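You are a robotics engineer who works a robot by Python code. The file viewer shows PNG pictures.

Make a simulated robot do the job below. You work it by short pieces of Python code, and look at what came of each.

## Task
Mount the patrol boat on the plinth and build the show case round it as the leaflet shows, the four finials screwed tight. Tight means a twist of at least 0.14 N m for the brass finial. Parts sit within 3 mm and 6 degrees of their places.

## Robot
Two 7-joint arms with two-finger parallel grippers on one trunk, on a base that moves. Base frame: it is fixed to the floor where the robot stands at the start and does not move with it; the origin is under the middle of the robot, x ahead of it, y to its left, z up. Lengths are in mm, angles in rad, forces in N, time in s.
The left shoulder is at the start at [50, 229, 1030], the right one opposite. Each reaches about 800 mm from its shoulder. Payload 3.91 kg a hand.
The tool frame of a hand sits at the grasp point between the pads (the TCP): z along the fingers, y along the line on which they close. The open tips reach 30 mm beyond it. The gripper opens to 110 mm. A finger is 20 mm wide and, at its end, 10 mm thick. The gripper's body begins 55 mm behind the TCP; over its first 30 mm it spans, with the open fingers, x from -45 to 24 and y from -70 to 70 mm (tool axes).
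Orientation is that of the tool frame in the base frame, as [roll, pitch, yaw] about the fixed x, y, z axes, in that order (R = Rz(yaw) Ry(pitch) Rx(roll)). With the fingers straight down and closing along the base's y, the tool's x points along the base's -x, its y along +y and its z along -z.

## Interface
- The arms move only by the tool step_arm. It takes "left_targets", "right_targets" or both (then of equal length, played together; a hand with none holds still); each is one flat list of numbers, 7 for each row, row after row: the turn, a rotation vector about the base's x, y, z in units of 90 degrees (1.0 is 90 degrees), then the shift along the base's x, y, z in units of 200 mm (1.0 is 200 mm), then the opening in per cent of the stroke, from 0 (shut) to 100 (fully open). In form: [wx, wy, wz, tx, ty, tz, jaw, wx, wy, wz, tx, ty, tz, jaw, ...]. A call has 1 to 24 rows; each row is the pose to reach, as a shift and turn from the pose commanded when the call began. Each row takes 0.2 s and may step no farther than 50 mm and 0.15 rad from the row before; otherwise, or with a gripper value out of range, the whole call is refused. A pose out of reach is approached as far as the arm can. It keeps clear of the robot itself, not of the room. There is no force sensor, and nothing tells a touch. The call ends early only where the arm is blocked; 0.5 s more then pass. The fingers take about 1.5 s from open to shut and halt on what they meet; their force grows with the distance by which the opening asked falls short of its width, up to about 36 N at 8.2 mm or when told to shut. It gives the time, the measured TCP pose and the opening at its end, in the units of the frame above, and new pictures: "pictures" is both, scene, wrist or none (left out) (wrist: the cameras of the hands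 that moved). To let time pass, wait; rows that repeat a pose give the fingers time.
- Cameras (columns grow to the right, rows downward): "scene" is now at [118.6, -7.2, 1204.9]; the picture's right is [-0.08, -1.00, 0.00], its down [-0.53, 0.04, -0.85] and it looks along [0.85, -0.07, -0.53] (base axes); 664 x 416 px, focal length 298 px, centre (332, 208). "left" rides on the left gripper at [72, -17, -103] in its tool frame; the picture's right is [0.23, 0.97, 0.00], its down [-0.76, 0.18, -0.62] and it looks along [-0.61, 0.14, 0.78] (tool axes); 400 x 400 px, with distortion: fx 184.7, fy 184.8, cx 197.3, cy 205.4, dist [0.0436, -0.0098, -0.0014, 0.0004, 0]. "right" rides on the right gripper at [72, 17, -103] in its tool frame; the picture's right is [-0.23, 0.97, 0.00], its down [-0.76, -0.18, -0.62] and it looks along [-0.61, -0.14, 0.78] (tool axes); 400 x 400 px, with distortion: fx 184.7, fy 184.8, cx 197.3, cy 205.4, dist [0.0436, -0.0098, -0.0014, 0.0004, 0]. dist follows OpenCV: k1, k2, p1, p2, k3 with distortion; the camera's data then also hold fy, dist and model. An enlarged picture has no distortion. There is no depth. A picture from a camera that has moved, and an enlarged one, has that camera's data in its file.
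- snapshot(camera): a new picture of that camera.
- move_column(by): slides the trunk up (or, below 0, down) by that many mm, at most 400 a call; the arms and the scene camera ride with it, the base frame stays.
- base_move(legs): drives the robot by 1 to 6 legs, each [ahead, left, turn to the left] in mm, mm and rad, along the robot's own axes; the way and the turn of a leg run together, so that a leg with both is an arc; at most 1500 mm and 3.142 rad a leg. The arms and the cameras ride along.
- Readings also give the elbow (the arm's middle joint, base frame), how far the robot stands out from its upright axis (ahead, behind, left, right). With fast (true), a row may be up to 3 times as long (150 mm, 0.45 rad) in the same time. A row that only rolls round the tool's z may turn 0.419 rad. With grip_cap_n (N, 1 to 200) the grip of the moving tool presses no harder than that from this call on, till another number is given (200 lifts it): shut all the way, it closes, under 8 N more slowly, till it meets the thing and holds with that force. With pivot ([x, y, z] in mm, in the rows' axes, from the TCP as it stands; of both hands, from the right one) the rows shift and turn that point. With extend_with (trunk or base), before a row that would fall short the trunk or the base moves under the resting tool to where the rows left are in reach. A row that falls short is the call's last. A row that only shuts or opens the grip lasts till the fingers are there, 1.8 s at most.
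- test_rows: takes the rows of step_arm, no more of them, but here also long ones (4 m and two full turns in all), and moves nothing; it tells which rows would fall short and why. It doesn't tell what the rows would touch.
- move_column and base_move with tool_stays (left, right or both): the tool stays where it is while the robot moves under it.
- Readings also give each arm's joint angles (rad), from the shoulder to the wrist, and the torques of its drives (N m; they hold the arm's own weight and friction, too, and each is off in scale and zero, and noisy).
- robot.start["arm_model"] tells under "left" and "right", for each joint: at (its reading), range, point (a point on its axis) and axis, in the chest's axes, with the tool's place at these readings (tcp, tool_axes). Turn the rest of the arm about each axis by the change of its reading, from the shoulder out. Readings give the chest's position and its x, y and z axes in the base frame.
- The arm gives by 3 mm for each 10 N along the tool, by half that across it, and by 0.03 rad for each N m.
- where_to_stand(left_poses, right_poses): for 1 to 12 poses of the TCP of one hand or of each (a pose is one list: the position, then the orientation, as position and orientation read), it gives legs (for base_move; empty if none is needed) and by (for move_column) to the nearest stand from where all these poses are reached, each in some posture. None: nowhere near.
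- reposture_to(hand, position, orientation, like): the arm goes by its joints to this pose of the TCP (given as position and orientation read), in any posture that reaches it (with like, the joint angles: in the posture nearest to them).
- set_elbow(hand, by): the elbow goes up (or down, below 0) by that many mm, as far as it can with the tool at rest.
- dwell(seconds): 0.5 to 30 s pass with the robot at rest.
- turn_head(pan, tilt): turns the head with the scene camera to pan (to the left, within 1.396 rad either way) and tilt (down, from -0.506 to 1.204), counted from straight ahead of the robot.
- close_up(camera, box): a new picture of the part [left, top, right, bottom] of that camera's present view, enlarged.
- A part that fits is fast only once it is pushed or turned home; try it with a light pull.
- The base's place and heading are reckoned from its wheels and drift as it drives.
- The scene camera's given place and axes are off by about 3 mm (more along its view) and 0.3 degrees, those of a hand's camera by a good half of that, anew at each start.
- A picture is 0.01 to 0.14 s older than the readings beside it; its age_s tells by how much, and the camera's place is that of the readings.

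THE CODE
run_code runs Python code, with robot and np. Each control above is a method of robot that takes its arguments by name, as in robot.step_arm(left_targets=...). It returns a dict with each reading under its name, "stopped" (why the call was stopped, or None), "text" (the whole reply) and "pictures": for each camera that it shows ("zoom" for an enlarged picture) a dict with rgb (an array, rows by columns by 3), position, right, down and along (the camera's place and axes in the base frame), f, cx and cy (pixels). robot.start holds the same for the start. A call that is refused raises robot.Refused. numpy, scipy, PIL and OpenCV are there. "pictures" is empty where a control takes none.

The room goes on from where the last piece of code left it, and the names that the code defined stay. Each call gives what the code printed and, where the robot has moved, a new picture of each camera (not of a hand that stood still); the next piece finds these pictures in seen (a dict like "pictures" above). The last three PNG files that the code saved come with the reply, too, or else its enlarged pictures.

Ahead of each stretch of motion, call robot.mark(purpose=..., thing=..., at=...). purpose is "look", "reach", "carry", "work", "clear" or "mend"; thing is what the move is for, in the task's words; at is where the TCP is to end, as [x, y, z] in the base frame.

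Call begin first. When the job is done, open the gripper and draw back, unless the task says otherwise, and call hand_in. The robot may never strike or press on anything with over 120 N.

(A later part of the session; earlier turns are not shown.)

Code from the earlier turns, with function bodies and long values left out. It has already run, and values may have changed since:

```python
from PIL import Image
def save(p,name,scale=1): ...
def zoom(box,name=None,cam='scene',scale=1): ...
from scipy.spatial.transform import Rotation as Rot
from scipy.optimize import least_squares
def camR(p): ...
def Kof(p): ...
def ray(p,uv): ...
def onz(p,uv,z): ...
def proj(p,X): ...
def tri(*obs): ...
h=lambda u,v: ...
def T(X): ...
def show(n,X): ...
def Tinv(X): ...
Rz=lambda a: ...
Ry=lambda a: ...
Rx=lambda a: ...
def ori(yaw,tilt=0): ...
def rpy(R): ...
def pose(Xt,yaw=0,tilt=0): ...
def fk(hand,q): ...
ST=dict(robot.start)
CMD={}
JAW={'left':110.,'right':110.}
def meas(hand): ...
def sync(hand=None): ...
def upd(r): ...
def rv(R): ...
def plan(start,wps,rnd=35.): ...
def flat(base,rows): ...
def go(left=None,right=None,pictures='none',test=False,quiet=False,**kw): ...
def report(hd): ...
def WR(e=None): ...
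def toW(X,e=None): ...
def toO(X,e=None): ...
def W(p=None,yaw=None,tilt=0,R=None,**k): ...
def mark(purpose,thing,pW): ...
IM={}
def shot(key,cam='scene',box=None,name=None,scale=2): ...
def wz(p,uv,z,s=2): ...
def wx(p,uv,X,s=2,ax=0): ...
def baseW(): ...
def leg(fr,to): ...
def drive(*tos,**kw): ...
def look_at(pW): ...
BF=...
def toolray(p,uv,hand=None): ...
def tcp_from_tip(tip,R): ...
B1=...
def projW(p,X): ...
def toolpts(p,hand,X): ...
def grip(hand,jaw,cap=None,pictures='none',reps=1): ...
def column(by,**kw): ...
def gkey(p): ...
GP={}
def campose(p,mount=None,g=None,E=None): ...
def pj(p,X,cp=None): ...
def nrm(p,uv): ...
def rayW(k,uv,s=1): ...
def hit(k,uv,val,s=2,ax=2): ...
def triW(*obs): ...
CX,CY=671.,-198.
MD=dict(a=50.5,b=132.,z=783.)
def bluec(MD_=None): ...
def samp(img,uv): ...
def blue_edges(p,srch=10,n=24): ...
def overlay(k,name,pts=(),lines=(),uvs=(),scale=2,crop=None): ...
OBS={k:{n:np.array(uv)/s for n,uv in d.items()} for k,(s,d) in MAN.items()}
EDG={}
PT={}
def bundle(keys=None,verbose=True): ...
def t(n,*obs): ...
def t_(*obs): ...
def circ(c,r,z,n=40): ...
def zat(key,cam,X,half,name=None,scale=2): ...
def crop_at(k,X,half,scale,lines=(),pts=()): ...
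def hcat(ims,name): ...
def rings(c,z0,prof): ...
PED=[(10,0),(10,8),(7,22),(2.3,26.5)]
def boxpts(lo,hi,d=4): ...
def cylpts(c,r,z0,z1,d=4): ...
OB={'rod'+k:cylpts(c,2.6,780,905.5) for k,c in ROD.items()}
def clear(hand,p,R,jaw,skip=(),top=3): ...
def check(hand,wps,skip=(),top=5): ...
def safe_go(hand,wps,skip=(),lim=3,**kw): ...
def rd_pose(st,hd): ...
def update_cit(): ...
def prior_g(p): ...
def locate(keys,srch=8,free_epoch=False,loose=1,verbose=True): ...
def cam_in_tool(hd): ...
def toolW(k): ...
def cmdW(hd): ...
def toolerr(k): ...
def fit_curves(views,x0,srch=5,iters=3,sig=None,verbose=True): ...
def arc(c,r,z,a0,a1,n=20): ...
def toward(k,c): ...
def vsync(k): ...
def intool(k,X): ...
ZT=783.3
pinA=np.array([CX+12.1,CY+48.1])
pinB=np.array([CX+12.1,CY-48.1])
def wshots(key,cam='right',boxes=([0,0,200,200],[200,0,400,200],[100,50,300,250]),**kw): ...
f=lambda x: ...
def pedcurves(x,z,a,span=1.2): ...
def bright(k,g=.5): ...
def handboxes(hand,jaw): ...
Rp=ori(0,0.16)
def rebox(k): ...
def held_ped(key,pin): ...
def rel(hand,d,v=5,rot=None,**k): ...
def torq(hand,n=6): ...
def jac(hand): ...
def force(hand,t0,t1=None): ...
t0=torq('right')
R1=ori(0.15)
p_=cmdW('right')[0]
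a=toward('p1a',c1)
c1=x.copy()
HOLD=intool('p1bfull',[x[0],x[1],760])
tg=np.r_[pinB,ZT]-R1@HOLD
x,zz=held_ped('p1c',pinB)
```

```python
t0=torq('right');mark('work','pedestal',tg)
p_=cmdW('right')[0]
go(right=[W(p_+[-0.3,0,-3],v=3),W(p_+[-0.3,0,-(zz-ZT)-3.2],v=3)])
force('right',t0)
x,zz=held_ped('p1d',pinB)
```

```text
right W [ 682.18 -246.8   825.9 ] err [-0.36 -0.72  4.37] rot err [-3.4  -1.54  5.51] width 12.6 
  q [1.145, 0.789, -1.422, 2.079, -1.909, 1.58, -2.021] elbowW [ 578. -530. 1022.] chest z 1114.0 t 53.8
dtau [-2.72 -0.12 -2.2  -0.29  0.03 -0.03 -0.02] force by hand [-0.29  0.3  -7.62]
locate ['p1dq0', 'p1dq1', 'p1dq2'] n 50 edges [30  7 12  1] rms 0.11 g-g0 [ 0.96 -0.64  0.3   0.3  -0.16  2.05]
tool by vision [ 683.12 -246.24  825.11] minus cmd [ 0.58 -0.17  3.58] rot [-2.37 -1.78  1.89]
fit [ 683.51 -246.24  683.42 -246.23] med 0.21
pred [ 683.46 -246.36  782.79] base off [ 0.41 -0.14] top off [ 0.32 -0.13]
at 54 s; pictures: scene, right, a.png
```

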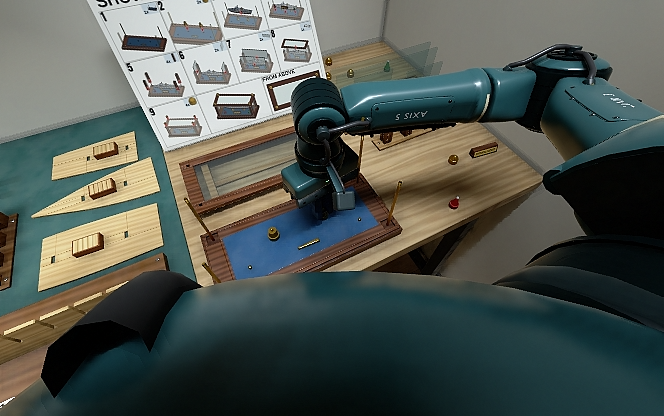

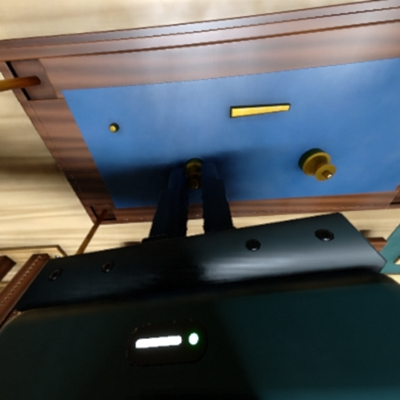

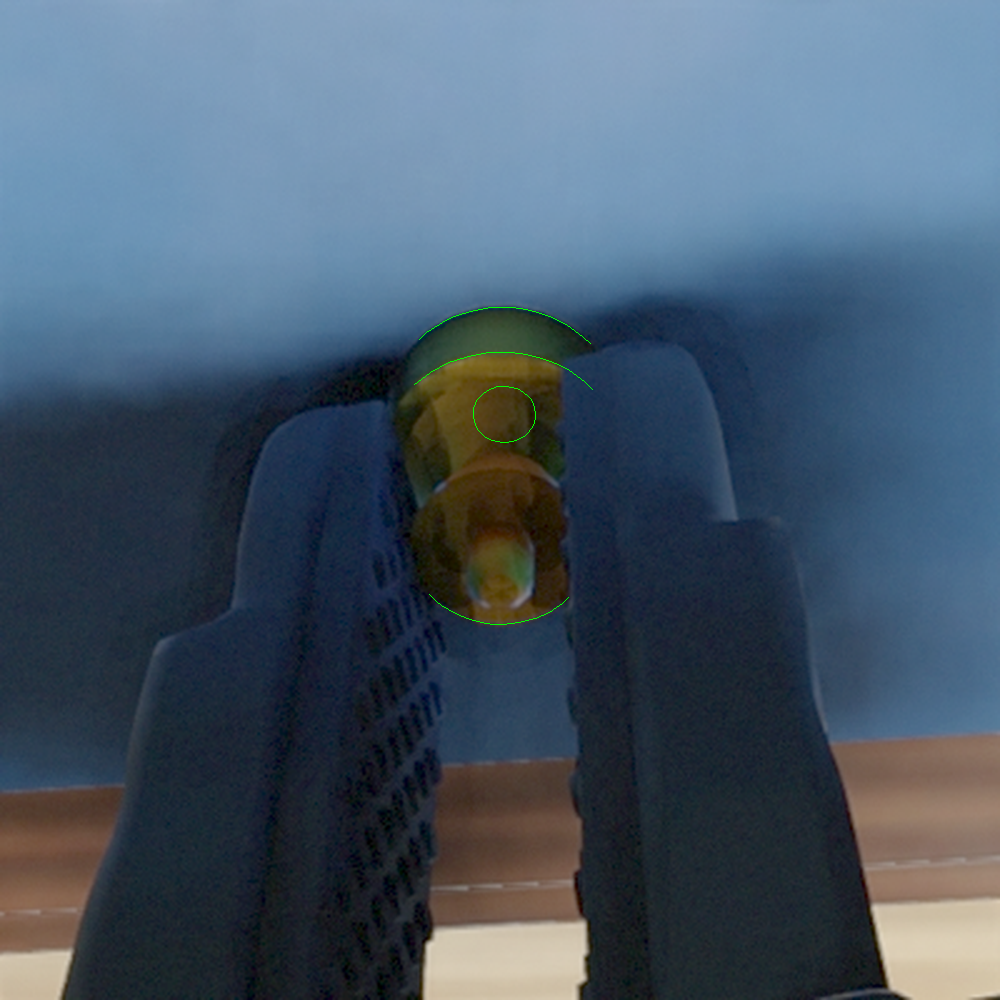

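```python
OB['pedB']=cylpts(pinB,7,ZT+15,ZT+28)
def release(hand,jaw,dz=0,d=None):
    d=np.array([0,0,dz],float) if d is None else np.array(d,float);d=WR()@d
    row=[0,0,0,*(d/200)]
    rows=([*row,float(JAW[hand]/1.1)] if np.linalg.norm(d)>0 else [])+[*row,float(jaw/1.1)]
    r=upd(robot.step_arm(**{hand+'_targets':[float(v) for v in rows]}));CMD[hand]=(CMD[hand][0]+d,CMD[hand][1]);JAW[hand]=jaw
    if r['stopped']: print('STOPPED',r['stopped'])
    report(hand)
p_=cmdW('right')[0];mark('clear','pedestal',p_+[0,0,50])
release('right',26,3.2)
p_=cmdW('right')[0]
mark('reach','red buoy',[603,-497,835])
safe_go('right',[W(p_+[0,0,55],R=R1,v=35,rnd=20),W([672,-380,900],R=R1,jaw=30),W([625,-480,890],R=R1),W([603,-497,828],R=R1,v=30)])
shot('lf3',box=[195,0,306,69],name='a.png')
shot('lf6',box=[130,45,280,140],name='b.png')
```

```text
right W [ 680.56 -245.26  826.3 ] err [-1.98  0.82  1.57] rot err [-4.39 -1.69  5.51] width 25.6 
  q [1.145, 0.792, -1.422, 2.086, -1.911, 1.58, -2.018] elbowW [ 575. -528. 1020.] chest z 1113.8 t 54.5
clear: [(6.1, 'pedB', 'tip+', 0), (11.7, 'red', 'tip-', 10), (18.1, 'plinth', 'tip-', 0), (31.2, 'rodBR', 'fing-', 3), (34.0, 'rodFR', 'fing+', 5)] of 11
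11 rows: every row is in reach
right W [ 602.66 -495.83  829.1 ] err [-0.34  1.17  1.1 ] rot err [-2.95 -4.49  1.5 ] width 29.9 
  q [0.995, 1.676, -1.386, 2.206, -1.766, 1.223, -2.716] elbowW [ 353. -632. 1125.] chest z 1113.9 t 57.2
at 57 s; pictures: scene, right, a.png, b.png
```

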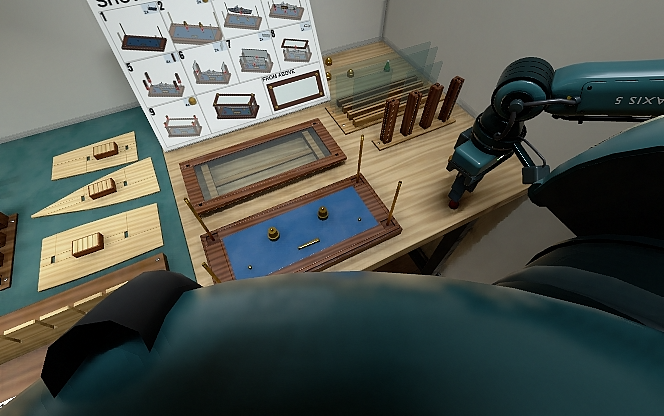

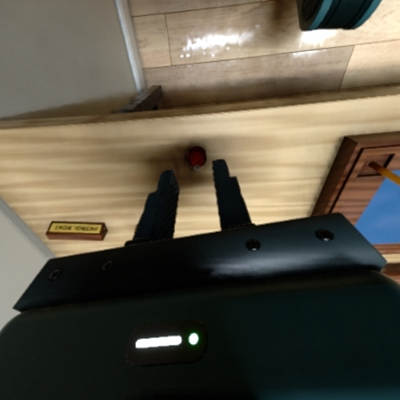

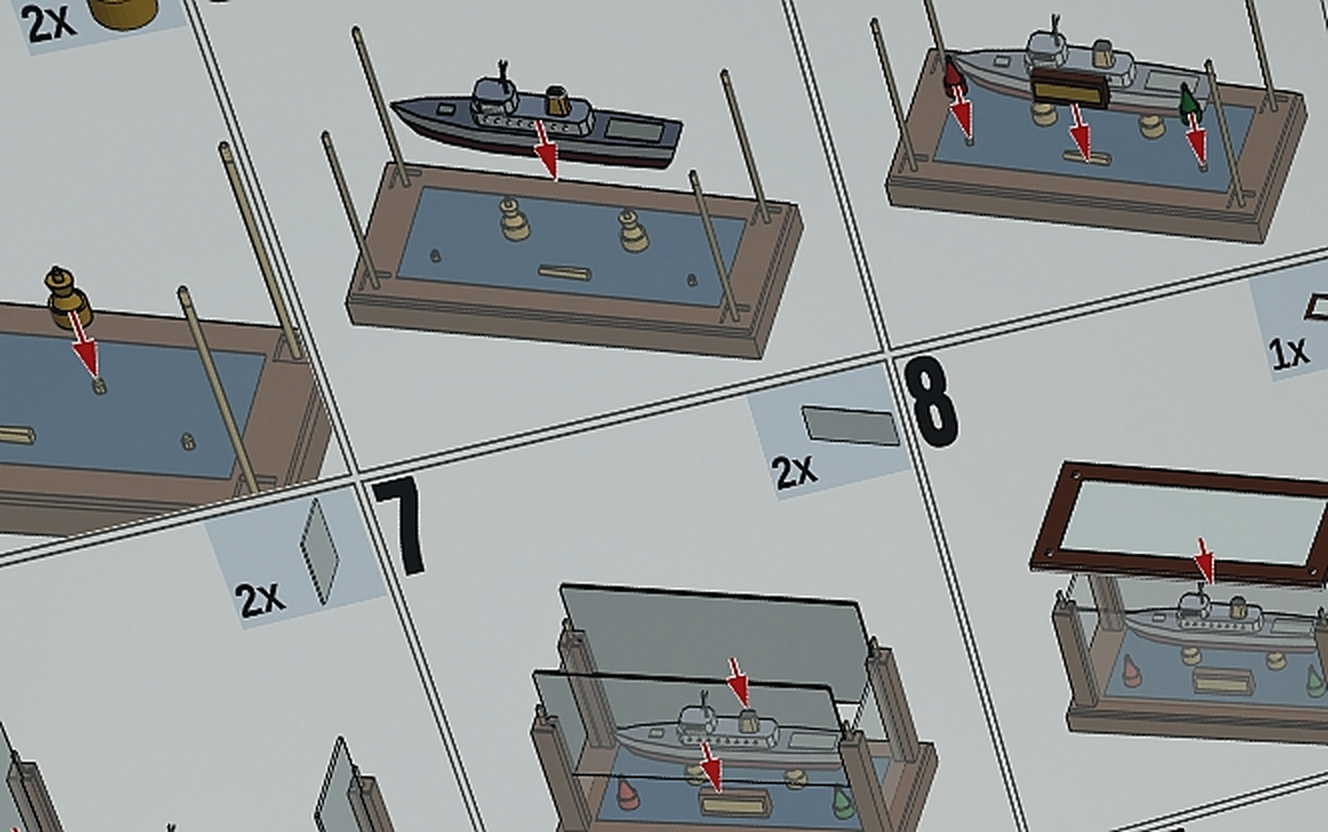

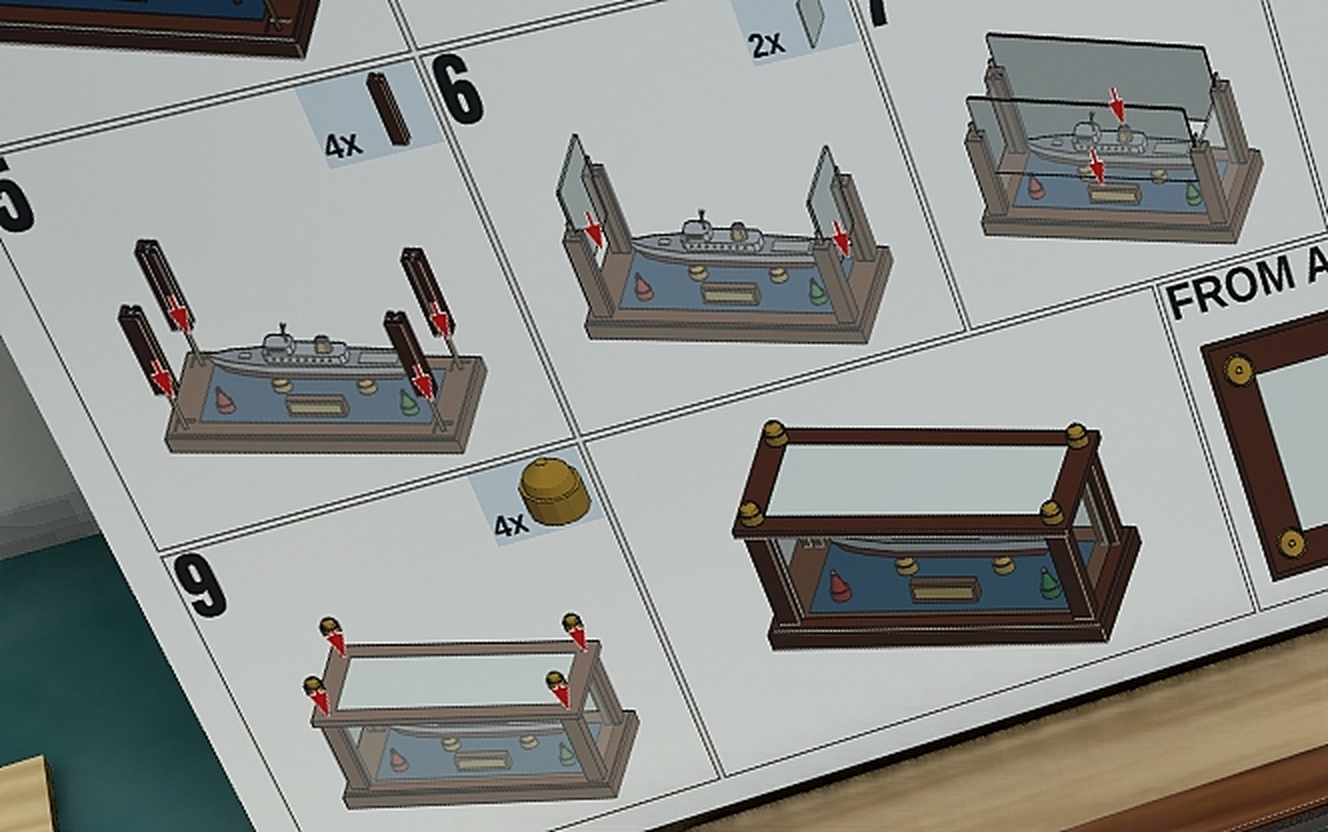

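```python
im=Image.fromarray(IM['lf3']['rgb']).crop((155,5,410,185)).resize((1530,1080),Image.BICUBIC);im.save('a.png')
```

```text
at 57 s; pictures: a.png
```

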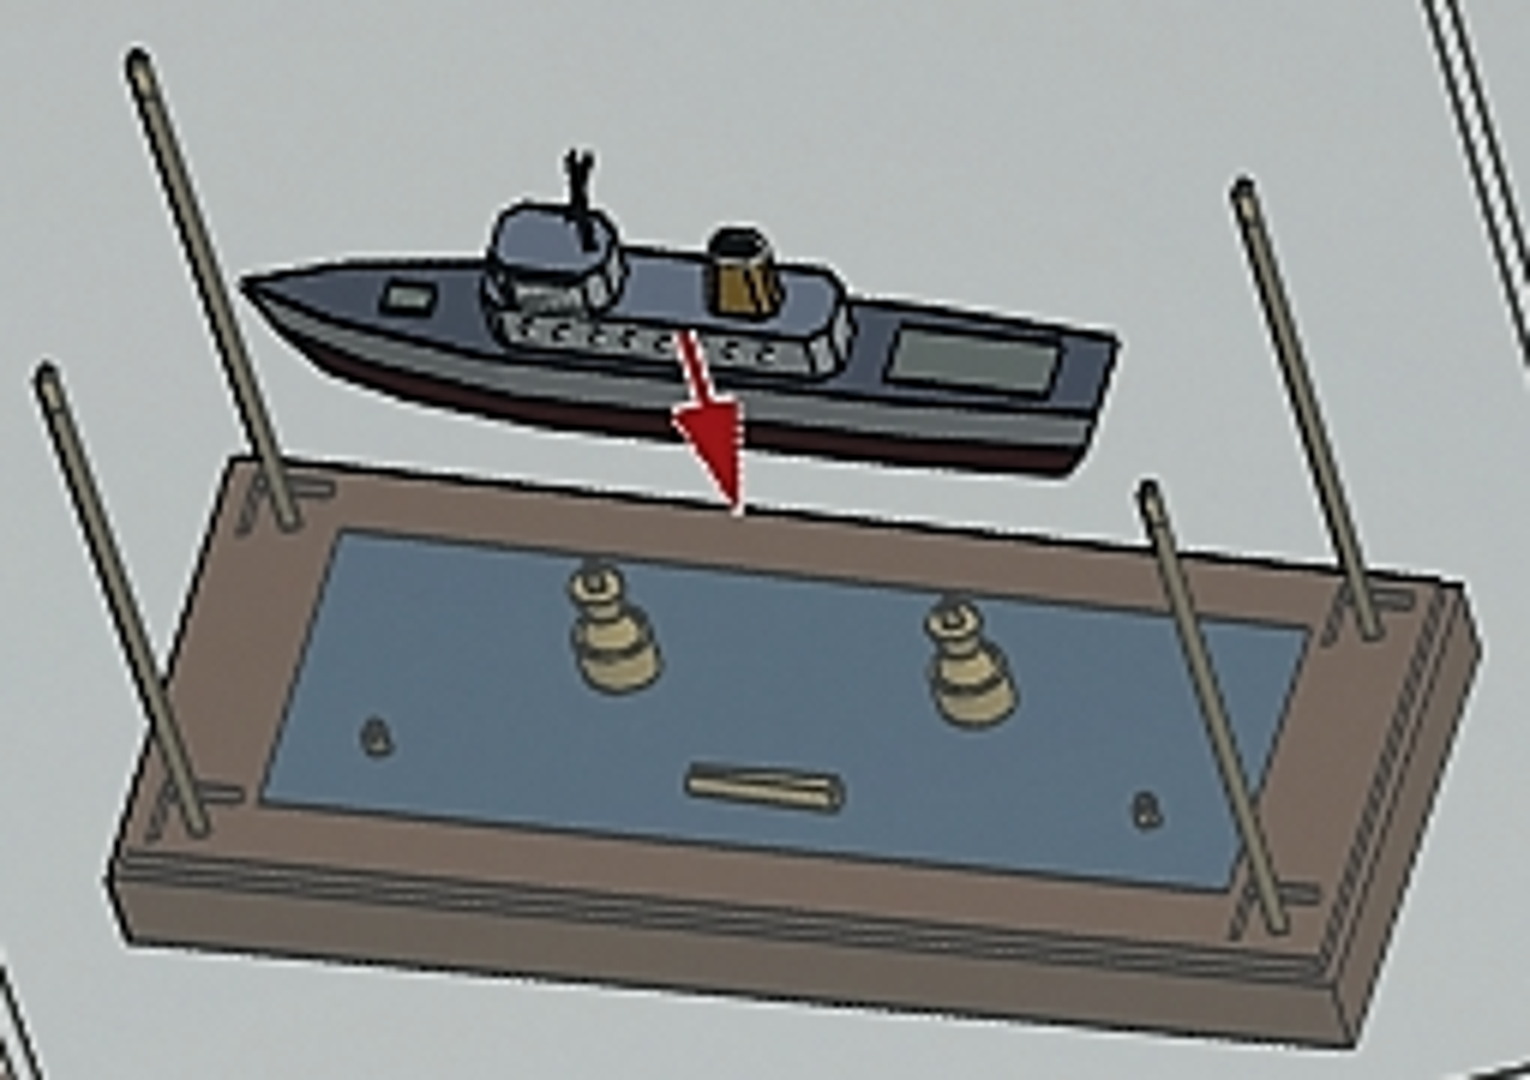

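```python
# leaflet camera
P3=np.array([[-50.1,131.3,0],[-50.1,-131.3,0],[50.1,-131.3,0],[50.1,131.3,0],[-56,146.2,121],[-56,-146.2,121],[56,-146.2,121],[56,146.2,121],[-26,104.2,2.7],[-26,-104.2,2.7],[12.1,48.1,22],[12.1,-48.1,22],[-56,146.2,-4],[-56,-146.2,-4],[56,-146.2,-4],[56,146.2,-4]])
U3=np.array([[262,800],[1228,891],[1311,631],[340,530],[45,370],[1148,487],[1242,184],[137,53],[376,738],[1147,810],[596,586],[952,621],[201,829],[1281,927],[1374,633],[293,523]],float)
A=[]
for X,u in zip(P3/100,U3/1000):
    Xh=np.r_[X,1];A+=[np.r_[Xh,0,0,0,0,-u[0]*Xh],np.r_[0,0,0,0,Xh,-u[1]*Xh]]
PM=np.linalg.svd(np.array(A))[2][-1].reshape(3,4)
def lp(X): v=PM@np.r_[np.array(X)/100,1];return v[:2]/v[2]*1000
print('res',np.round([np.linalg.norm(lp(X)-u) for X,u in zip(P3,U3)],1))
for n,u in [('bow',(245,286)),('stern mid',((1116+1094)/2,(338+414)/2)),('hatch',(408,298)),('pad',(974,361)),('funnel',(739,242)),('mast foot',(590,246))]:
    print(n,least_squares(lambda y:lp([12.1,y[0],y[1]])-u,[0,80]).x)
# boat model by joint fit
def add(k,s,d): OBS.setdefault(k,{}).update({n:np.array(uv,float)/s for n,uv in d.items()})
nm=lambda n:'B_'+n.replace(' ','_')
add('b0boat',2,{nm(n):a for n,(a,b) in BF.items() if 'bar' not in n});add('b0L',3,{nm(n):b for n,(a,b) in BF.items() if 'bar' not in n});add('b1L',3,{nm(n):u for n,u in B1.items()})
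add('b0boat',2,{'B_pad_aft_near':(1103,393),'B_pad_aft_far':(1102,349)});add('b1L',3,{'B_pad_aft_near':(408,852),'B_pad_aft_far':(479,857)})
add('s2boat',2,{'B_mast_top':(548,213),'B_funnel':(665,283),'B_pad_fwd_near':(768,375),'B_pad_fwd_far':(776,352),'B_pad_aft_near':(906,383),'B_pad_aft_far':(913,359),'B_win1':(479,345),'B_win8':(674,356),'B_mast_foot':(543,289)})
for n in {n for d in OBS.values() for n in d if n.startswith('B_')}: PT[n]=triW(*[(k,d[n],1) for k,d in OBS.items() if n in d])[0]
import time;t_0=time.time()
keep=[k for k in set(OBS)|set(EDG) if k in IM and (len(EDG.get(k,[]))>0 or OBS.get(k)) and not k.startswith(('p2h','p2i','p2j','p2e','p2f','p1b','p1d'))]
bundle(keep);print(time.time()-t_0)
```

```text
res [3.7 1.9 1.8 0.4 1.2 0.9 0.4 2.5 2.1 1.  1.4 2.  2.3 1.2 0.6 0.7]
bow [117.15  95.79]
stern mid [-111.71   96.98]
hatch [74.27 97.42]
pad [-76.16  97.16]
funnel [-21.08 123.36]
mast foot [ 20.16 117.56]
{'a': np.float64(50.0057861318493), 'b': np.float64(131.06047538650375), 'z': np.float64(784.3542278248191)}
{'scene': array([-1.19, -1.25,  7.72, -0.85,  1.24,  0.73]), 'left': array([-0.66,  1.76, -0.97, -0.95,  0.62, -0.13]), 'right': array([ 1.4 , -0.55,  0.32, -0.83,  2.92,  0.76])}
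{0: array([  0.79,  -2.25, 290.35]), 1: array([ -5.33,  -0.32, 277.45]), 2: array([ -7.82,  -4.04, 296.84])}
B_bow [480.88 610.93 781.83]; B_funnel [488.35 473.7  806.94]; B_hatch_aft_far [487.95 561.83 782.83]; B_hatch_aft_near [479.27 561.2  782.25]; B_hatch_fwd_far [486.86 573.56 783.07]; B_hatch_fwd_near [478.33 573.09 782.8 ]; B_mast_foot [486.19 513.5  802.86]; B_mast_top [486.15 510.5  828.1 ]; B_pad_aft_far [502.62 396.19 782.26]; B_pad_aft_near [482.76 395.14 782.21]; B_pad_fwd_far [499.78 440.26 782.43]; B_pad_fwd_near [480.45 438.82 782.12]; B_win1 [472.22 530.81 788.21]; B_win8 [475.93 467.85 788.05]; hBL [251.52 149.81 784.05]; hBR [ 253.2  -142.89  783.46]; hFL [139.06 149.52 784.33]; hFR [ 140.6  -143.2   783.87]; pA [ 12.08  48.07 787.06]; pB [ 12.28 -48.19 786.79]; pL [-26.02 104.09 787.08]; pR [ -26.05 -103.99  787.21]; s1 [ 292.96 -211.69  765.59]; s2 [ 237.11 -211.75  765.76]; s3 [ 145.22 -254.45  765.83]; 
w0R3 pts 0 - edg 36 0.1 [-0.81  0.34  0.23 -0.41 -0.32 -0.9 ]
b1L pts 13 0.27 edg 0 - [-0.06  0.2  -0.12  0.13 -0.28  0.36]
b0plinth pts 11 0.28 edg 56 0.14 [-0.07  0.06  0.04 -0.06 -0.19  0.29]
s1plinth pts 0 - edg 72 0.33 [ 0.01 -0.24 -0.01  0.41 -0.21 -0.36]
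p2cq1 pts 0 - edg 21 0.07 [-0.07 -0.25  0.59  0.26 -0.26 -0.06]
d0 pts 0 - edg 10 0.09 [-0.06  0.11  0.55 -0.03 -0.07  0.09]
b0boat pts 14 0.2 edg 0 - [-0.07  0.06  0.04 -0.06 -0.19  0.29]
b0R pts 0 - edg 57 0.1 [ 0.26 -0.11 -0.21 -0.1   0.6  -0.58]
p2bfull pts 0 - edg 7 0.21 [-0.32  0.19  0.28 -0.24 -0.16 -0.01]
p2gq0 pts 0 - edg 15 0.24 [ 0.76 -0.13 -0.42  0.24  0.85  0.64]
s0L pts 5 0.7 edg 49 0.12 [-0.24 -0.08 -0.15  0.16  0.2  -0.28]
p2dq0 pts 0 - edg 25 0.08 [ 0.28  0.39 -0.17 -0.29  0.23  0.1 ]
b3plinth pts 13 0.45 edg 68 0.58 [ 0.29 -0.01 -0.21 -0.69  0.25 -0.29]
p2dq1 pts 0 - edg 14 0.1 [ 0.28  0.39 -0.17 -0.29  0.23  0.1 ]
p1aq0 pts 0 - edg 10 0.07 [ 0.79 -0.06 -0.36  0.15  0.23  0.45]
s0plinth pts 12 0.56 edg 72 0.09 [-0.14 -0.08 -0.08 -0.3   0.45  0.17]
p2cq0 pts 0 - edg 12 0.06 [-0.07 -0.25  0.59  0.26 -0.26 -0.06]
p2gq2 pts 0 - edg 26 0.1 [ 0.76 -0.13 -0.42  0.24  0.85  0.64]
s2plinth pts 14 0.29 edg 72 0.3 [-0.05 -0.19 -0.15  0.32 -0.25  0.47]
b3rack pts 5 0.26 edg 0 - [ 0.29 -0.01 -0.21 -0.69  0.25 -0.29]
d0plinth pts 0 - edg 39 0.09 [-0.06  0.11  0.55 -0.03 -0.07  0.09]
p2bB pts 0 - edg 6 0.05 [-0.32  0.19  0.28 -0.24 -0.16 -0.01]
b0L pts 12 0.28 edg 0 - [ 0.15  0.28  0.12 -0.53  0.23 -0.11]
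p2gq1 pts 0 - edg 22 0.06 [ 0.76 -0.13 -0.42  0.24  0.85  0.64]
w0R pts 13 0.39 edg 63 0.12 [-0.81  0.34  0.23 -0.41 -0.32 -0.9 ]
s2boat pts 9 0.23 edg 0 - [-0.05 -0.19 -0.15  0.32 -0.25  0.47]
p2afull pts 0 - edg 17 0.11 [-1.02 -0.27  0.56 -0.01 -0.72 -0.25]
p1cq2 pts 0 - edg 18 0.08 [ 0.44 -0.24 -0.46  0.2   0.28  0.8 ]
w0plinth pts 11 0.33 edg 68 0.7 [-0.06  0.26  0.16  0.28  0.13 -0.31]
w0R2 pts 0 - edg 18 0.1 [-0.81  0.34  0.23 -0.41 -0.32 -0.9 ]
p1aq1 pts 0 - edg 9 0.06 [ 0.79 -0.06 -0.36  0.15  0.23  0.45]
p1cq1 pts 0 - edg 26 0.11 [ 0.44 -0.24 -0.46  0.2   0.28  0.8 ]
p2cq2 pts 0 - edg 14 0.07 [-0.07 -0.25  0.59  0.26 -0.26 -0.06]
p1cq0 pts 0 - edg 15 0.06 [ 0.44 -0.24 -0.46  0.2   0.28  0.8 ]
p2aB pts 0 - edg 18 0.06 [-1.02 -0.27  0.56 -0.01 -0.72 -0.25]
s0rack pts 4 0.19 edg 0 - [-0.14 -0.08 -0.08 -0.3   0.45  0.17]
14.636568784713745
at 57 s; pictures: none, as the robot has not moved
```

```python
TZ=761.0;ZT=float(MD['z'])
for n in OB: OB[n]=OB[n]+[0,0,1.0]
hc=np.mean([PT['B_hatch_'+s] for s in('aft_far','aft_near','fwd_far','fwd_near')],0);pc=np.mean([PT['B_pad_'+s] for s in('aft_far','aft_near','fwd_far','fwd_near')],0)
Lm=np.array([PT['B_bow'],hc,pc,PT['B_funnel'],PT['B_mast_foot']]);cf=np.polyfit(Lm[:,1],Lm[:,0],1);print('lateral res',Lm[:,0]-np.polyval(cf,Lm[:,1]))
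yb=np.array([cf[0],1,0]);yb/=np.linalg.norm(yb);RB0=np.c_[np.cross(yb,[0,0,1]),yb,[0,0,1]];Y0=CY+493.7;OB0=np.array([np.polyval(cf,Y0),Y0,TZ])
BM={n:RB0.T@(PT[n]-OB0) for n in PT if n.startswith('B_')}
for n in sorted(BM): print(n,BM[n])
def fit_rigid(obs,model,P0,R0,sig=None):
    def res(x):
        R=Rot.from_rotvec(x[3:]/1000).as_matrix()@R0;r=np.concatenate([(pj(IM[k],[P0+x[:3]+R@model[n] for n in d])-np.array(list(d.values()))/s).ravel()/.6 for k,s,d in obs])
        return r if sig is None else np.r_[r,x/np.array(sig)]
    s=least_squares(res,np.zeros(6),loss='soft_l1');print('delta',s.x,'rms px',round(float(np.sqrt(np.mean(s.fun**2))*.6),2));return P0+s.x[:3],Rot.from_rotvec(s.x[3:]/1000).as_matrix()@R0
LB={'B_hatch_fwd_near':(661,183),'B_hatch_fwd_far':(727,204),'B_hatch_aft_near':(634,297),'B_hatch_aft_far':(695,314),'B_mast_top':(631,818),'B_mast_foot':(598,695),'B_win1':(530,527)}
GP[gkey(IM['b2L'])]=prior_g(IM['b2L'])[0]
Pb,Rbt=fit_rigid([('b2boat',2,{'B_bow':(192,545),'B_hatch_fwd_near':(344,546),'B_hatch_aft_near':(394,545),'B_hatch_aft_far':(398,524),'B_hatch_fwd_far':(349,526),'B_pad_fwd_near':(898,537),'B_pad_fwd_far':(898,496),'B_pad_aft_near':(1077,529),'B_pad_aft_far':(1076,489),'B_funnel':(750,433),'B_win1':(512,537),'B_win8':(775,526)}),('b2L',3,LB)],BM,OB0,RB0)
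Pt,Rt=toolW('b2L');BH=(Rt.T@(Pb-Pt),Rt.T@Rbt);print('boat in tool',BH[0],rv(BH[1]))
# finger tip corners seen by the right camera at different openings
tips=[('w0R',3,(737,587),(199,786),(161,712)),('p2a',2.5,(727,494),(331,800),(260,598)),('p2d',2.5,(667,497),(336,785),(269,585)),('p1a',2,(540,381),(270,616),(215,452)),('p2b',2.5,(599,266),None,(341,328))]
t0_,R0_=cam_in_tool('right')
for j,sg in((2,1),(4,-1),(3,-1)):
    A=np.zeros((3,3));b=np.zeros(3);L=[]
    for tp in tips:
        if tp[j] is None: continue
        p=IM[tp[0]];d=R0_@nrm(p,np.array(tp[j])/tp[1])[0];d/=np.linalg.norm(d);o=t0_-[0,sg*p['st']['right_width']/2,0];M=np.eye(3)-np.outer(d,d);A+=M;b+=M@o;L.append((o,M))
    X=np.linalg.solve(A,b);print('tip corner',X,[round(float(np.linalg.norm(M@(X-o))),2) for o,M in L])
```

```text
lateral res [ 0.06 -0.1  -0.    0.02  0.03]
B_bow [  0.06 117.4   20.83]
B_funnel [  0.02 -20.04  45.94]
B_hatch_aft_far [ 4.43 67.99 21.83]
B_hatch_aft_near [-4.27 67.83 21.25]
B_hatch_fwd_far [ 3.99 79.76 22.07]
B_hatch_fwd_near [-4.56 79.76 21.8 ]
B_mast_foot [ 0.03 19.82 41.86]
B_mast_top [-0.17 16.84 67.1 ]
B_pad_aft_far [ 10.02 -98.2   21.26]
B_pad_aft_near [ -9.86 -98.17  21.21]
B_pad_fwd_far [  9.6  -54.04  21.43]
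B_pad_fwd_near [ -9.78 -54.43  21.12]
B_win1 [-12.97  37.88  27.21]
B_win8 [-12.71 -25.2   27.05]
delta [ 0.28 -0.22 -0.06 -0.47  1.67  2.27] rms px 0.39
boat in tool [-2.6  -3.07 37.22] [-2.14 -2.14 -0.17]
tip corner [10.29  2.23 27.87] [0.38, 0.17, 0.07, 0.11, 0.22]
tip corner [10.17  0.82 27.41] [0.45, 0.14, 0.09, 0.26, 0.03]
tip corner [-8.16  1.02 25.94] [0.1, 0.17, 0.16, 0.13]
at 57 s; pictures: none, as the robot has not moved
```

```python
shot('r0plinth',box=[190,125,420,290]);locate('r0plinth')
zat('r0s','scene',[603,-497,790],22,name='a.png');Image.fromarray((255*(IM['r0s']['rgb']/255.)**.55).astype(np.uint8)).resize((1328,832),Image.LANCZOS).save('a.png')
shot('r0full',cam='right');shot('r0q',cam='right',box=[300,120,400,220]);locate('r0q');toolerr('r0full')
zat('r0','right',[603,-497,790],45);Image.fromarray((255*(IM['r0']['rgb']/255.)**.55).astype(np.uint8)).resize((1200,1200),Image.LANCZOS).save('b.png')
shot('r0plate',cam='right',box=[35,190,120,275],name='c.png')
```

```text
locate ['r0plinth'] n 67 edges [21 12 24 10] rms 0.18 g-g0 [-0.12  0.04  0.54 -0.06 -0.18  0.31]
locate ['r0q'] n 6 edges [0 6 0 0] rms 0.06 g-g0 [-0.4  -0.25  0.36  0.22 -0.56 -0.14]
tool by vision [ 602.56 -497.41  828.3 ] minus cmd [ 0.04 -0.26  0.3 ] rot [-3.05 -3.54  2.12]
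at 57 s; pictures: a.png, b.png, c.png
```

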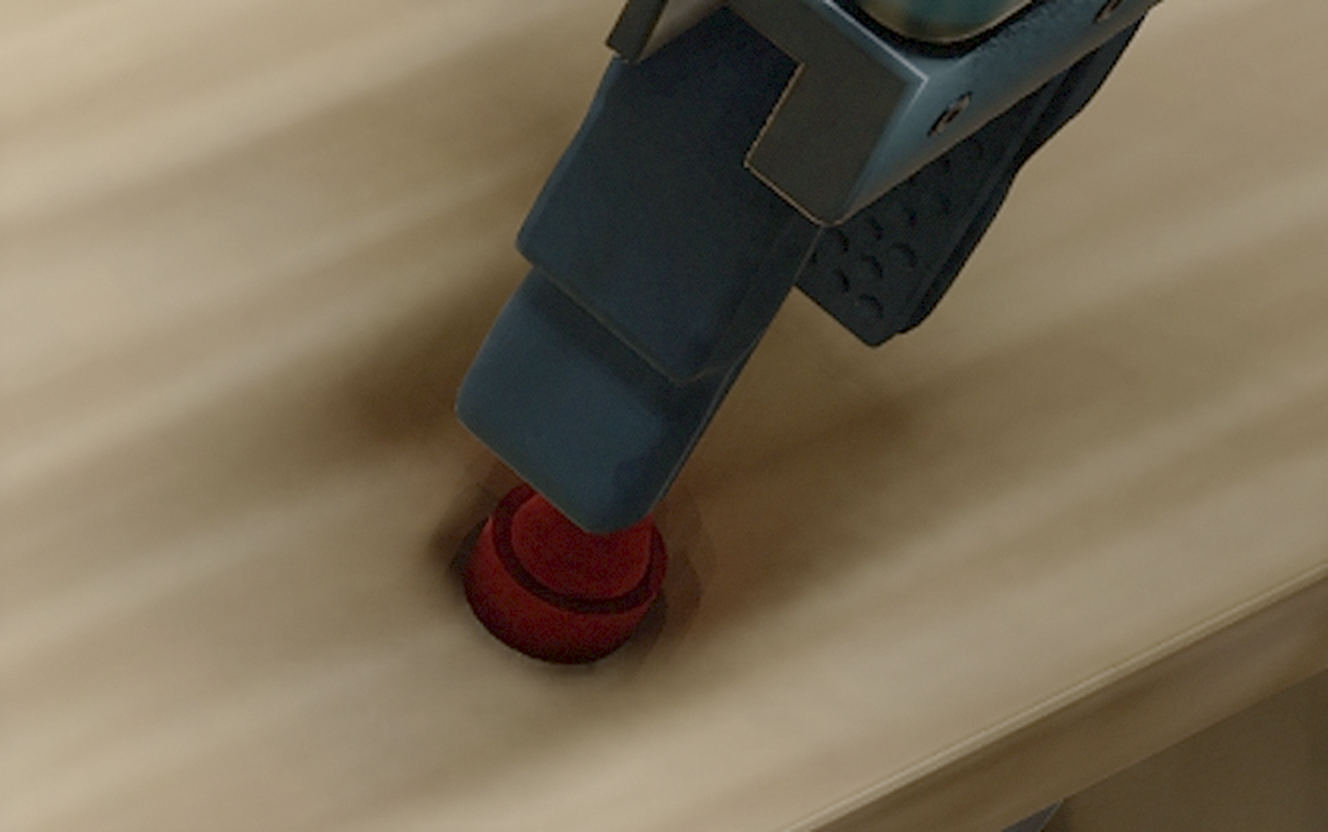

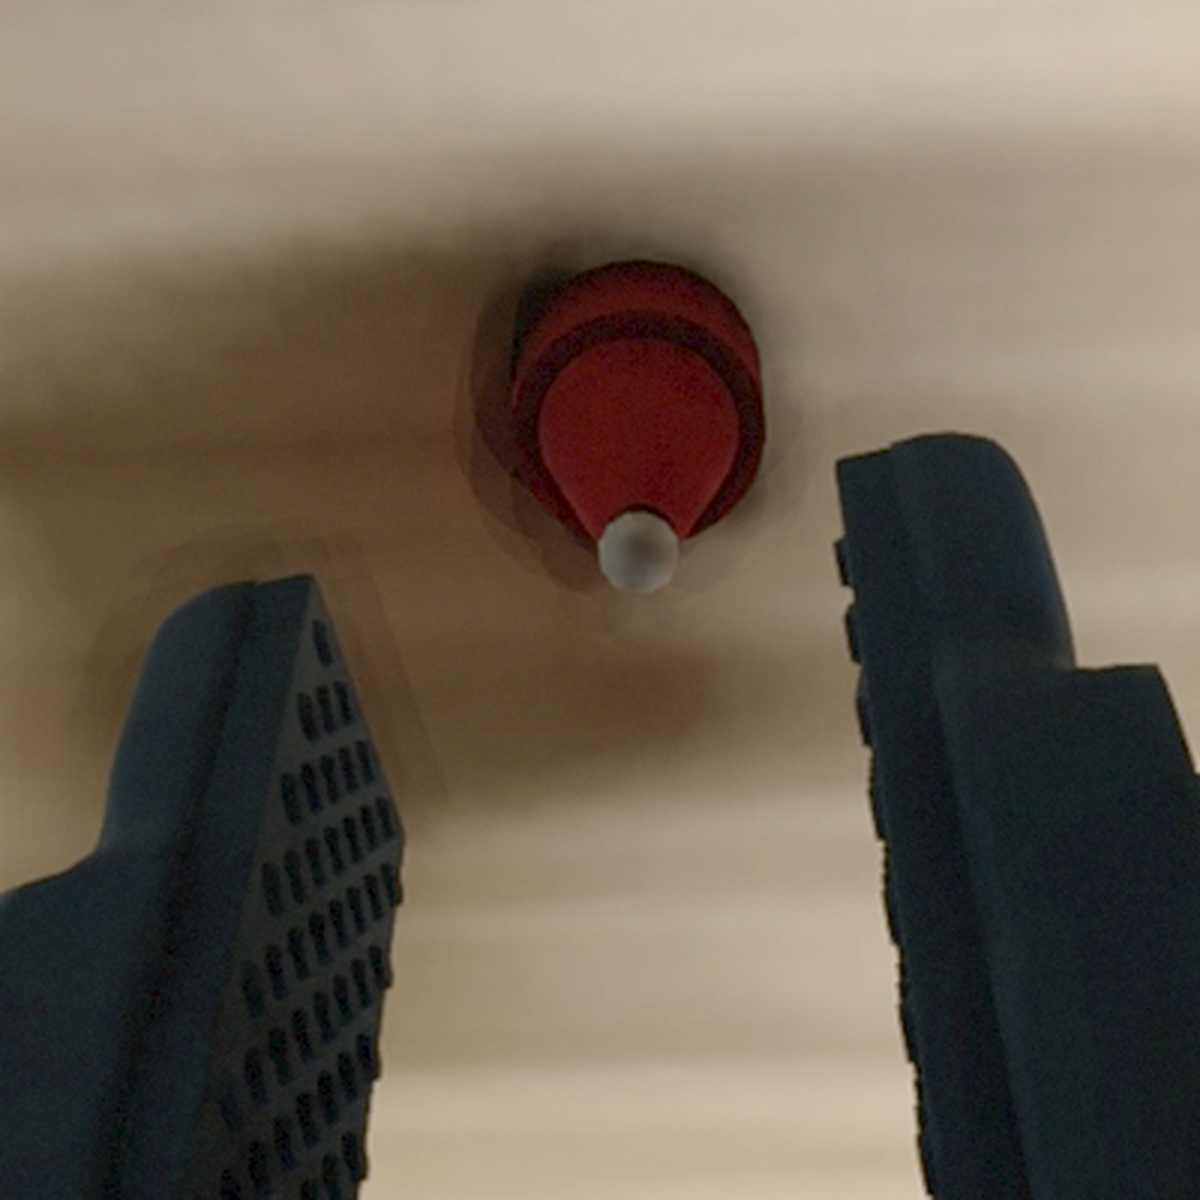

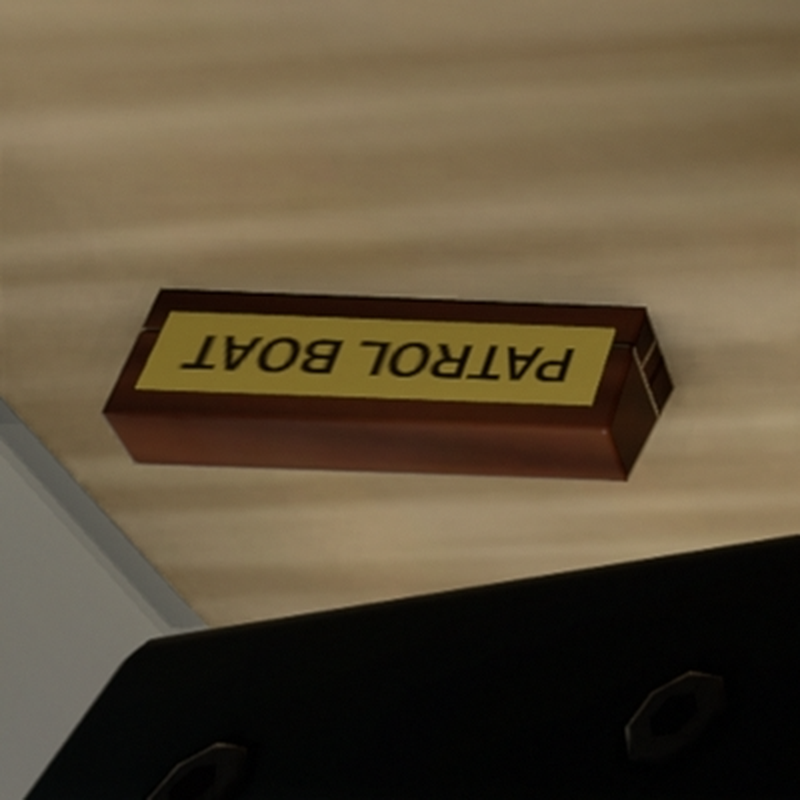

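```python
X,e=triW(('r0s',(873,347),2),('r0',(311,574),3));print(X,e,'in tool',intool('r0full',X))
X,e=triW(('w0parts',(688,645),2),('r0',(638,553),3),('b3plinth',(1151,209),2));print('ball',X,e)
cr=X[:2];a1=toward('r0s',cr);a2=toward('r0',cr)
def buoy(x,a,z=None,sp=1.2): z=TZ if z is None else z;return [arc(x,x[2],z,a-sp,a+sp),arc(x,x[2],z+x[3],a-sp,a+sp)]
x=fit_curves([('r0s',lambda x:buoy(x,a1)),('r0',lambda x:buoy(x,a2))],[*cr,8.5,8],srch=6)
hcat([crop_at('r0s',[*cr,770],80,3,buoy(x,a1)),crop_at('r0',[*cr,770],80,3,buoy(x,a2))],'a.png')
for uv in [(836,461),(311,574),(404,838)]:
    X=hit('r0',uv,toolW('r0full')[0][2]-30,3);print(intool('r0full',X))
for n,a,b in [('front left bottom',(814,319),(645,307)),('front right bottom',(1013,261),(161,289)),('back left bottom',(780,277),(674,388)),('top back left',(804,235),(627,480)),('top back right',(1004,180),(134,463)),('top front right',(1026,206),(103,411))]:
    t(n,('w0parts',a,2),('r0plate',b,2))
```

```text
[ 595.81 -513.46  799.39] [0.5, 0.5] in tool [  9.18 -14.75  28.93]
ball [ 602.34 -494.61  787.27] [0.6, 0.7, 0.3]
fit [ 602.31 -494.23    9.09    9.12] med 0.12
[ 9.31 17.03 29.91]
[  9.21 -14.83  30.02]
[-10.24 -14.79  30.08]
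front left bottom [ 684.52 -619.16  759.79] rel [  13.52 -421.16  759.79] [0.5, 0.5]
front right bottom [ 678.41 -685.73  757.22] rel [   7.41 -487.73  757.22] [0.5, 0.5]
back left bottom [ 700.9  -621.76  759.38] rel [  29.9  -423.76  759.38] [0.7, 0.7]
top back left [ 700.19 -621.2   776.43] rel [  29.19 -423.2   776.43] [0.3, 0.3]
top back right [ 693.18 -686.49  774.91] rel [  22.18 -488.49  774.91] [0.0, 0.0]
top front right [ 682.78 -684.26  775.21] rel [  11.78 -486.26  775.21] [0.0, 0.0]
at 57 s; pictures: a.png
```

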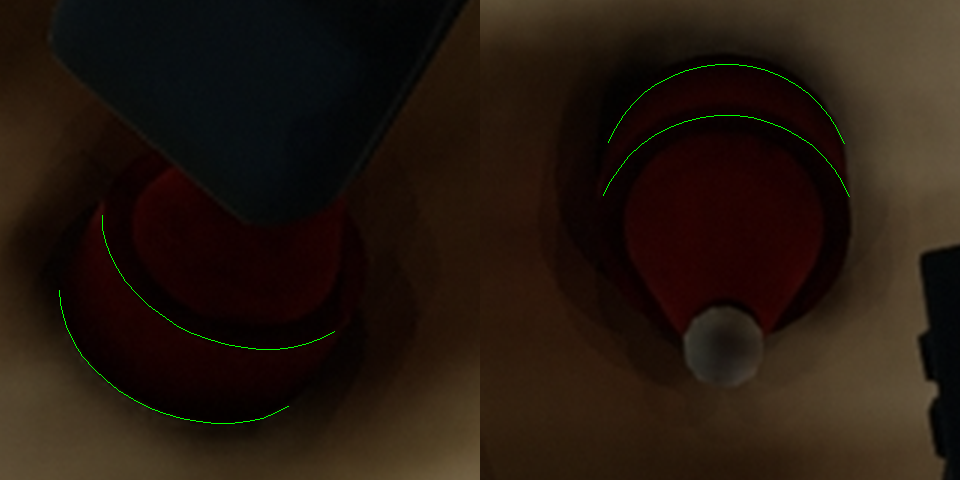

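```python
TIP={'right':np.array([-0.4,1.1,29.3]),'left':np.array([0,0,30.])}
redc=x[:2].copy()
seatB=np.array([CX+12.15,CY,ZT+22])
def tool_for(H,P,R): Rt=R@H[1].T;return P-Rt@H[0],Rt
Pt,Rt=tool_for(BH,seatB,np.eye(3));print(Pt,rv(Rt@ori(-np.pi/2).T))
sync('left')
mark('carry','patrol boat',Pt)
safe_go('left',[W(Pt+[4,330,170],R=Rt),W(Pt+[0,110,75],R=Rt),W(Pt+[0,0,45],R=Rt,v=32,rnd=20),W(Pt+[0,0,11],R=Rt,v=14)])
shot('c0s',box=[190,150,420,294],name='a.png');locate('c0s')
wshots('c0',cam='left')
shot('c0L',cam='left',box=[60,0,360,300],name='b.png',scale=3)
```

```text
[ 680.34 -195.53  843.6 ] [ 0.   -0.16  0.  ]
clear: [(27.3, 'rodBL', 'fing+', 8), (31.0, 'pedA', 'tip-', 15), (35.8, 'pedB', 'tip-', 15), (39.4, 'plinth', 'tip-', 15), (46.7, 'rodFL', 'fing-', 8)] of 16
16 rows: every row is in reach
left W [ 681.76 -194.79  855.4 ] err [1.42 0.74 0.8 ] rot err [-0.25  0.86  3.44] width 32.9 
  q [1.696, -0.101, -1.899, 1.63, 1.518, -1.251, 0.171] elbowW [ 665.   88. 1141.] chest z 1109.8 t 60.8
locate ['c0s'] n 38 edges [21 10  0  7] rms 0.09 g-g0 [-0.12  0.03  0.56 -0.07 -0.16  0.45]
locate ['c0q0', 'c0q1', 'c0q2'] n 20 edges [20  0  0  0] rms 0.1 g-g0 [-0.18  0.   -0.08 -0.09 -0.37  0.21]
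tool by vision [ 681.97 -194.94  855.43] minus cmd [1.63 0.58 0.83] rot [0.48 0.4  3.49]
at 61 s; pictures: scene, left, a.png, b.png
```

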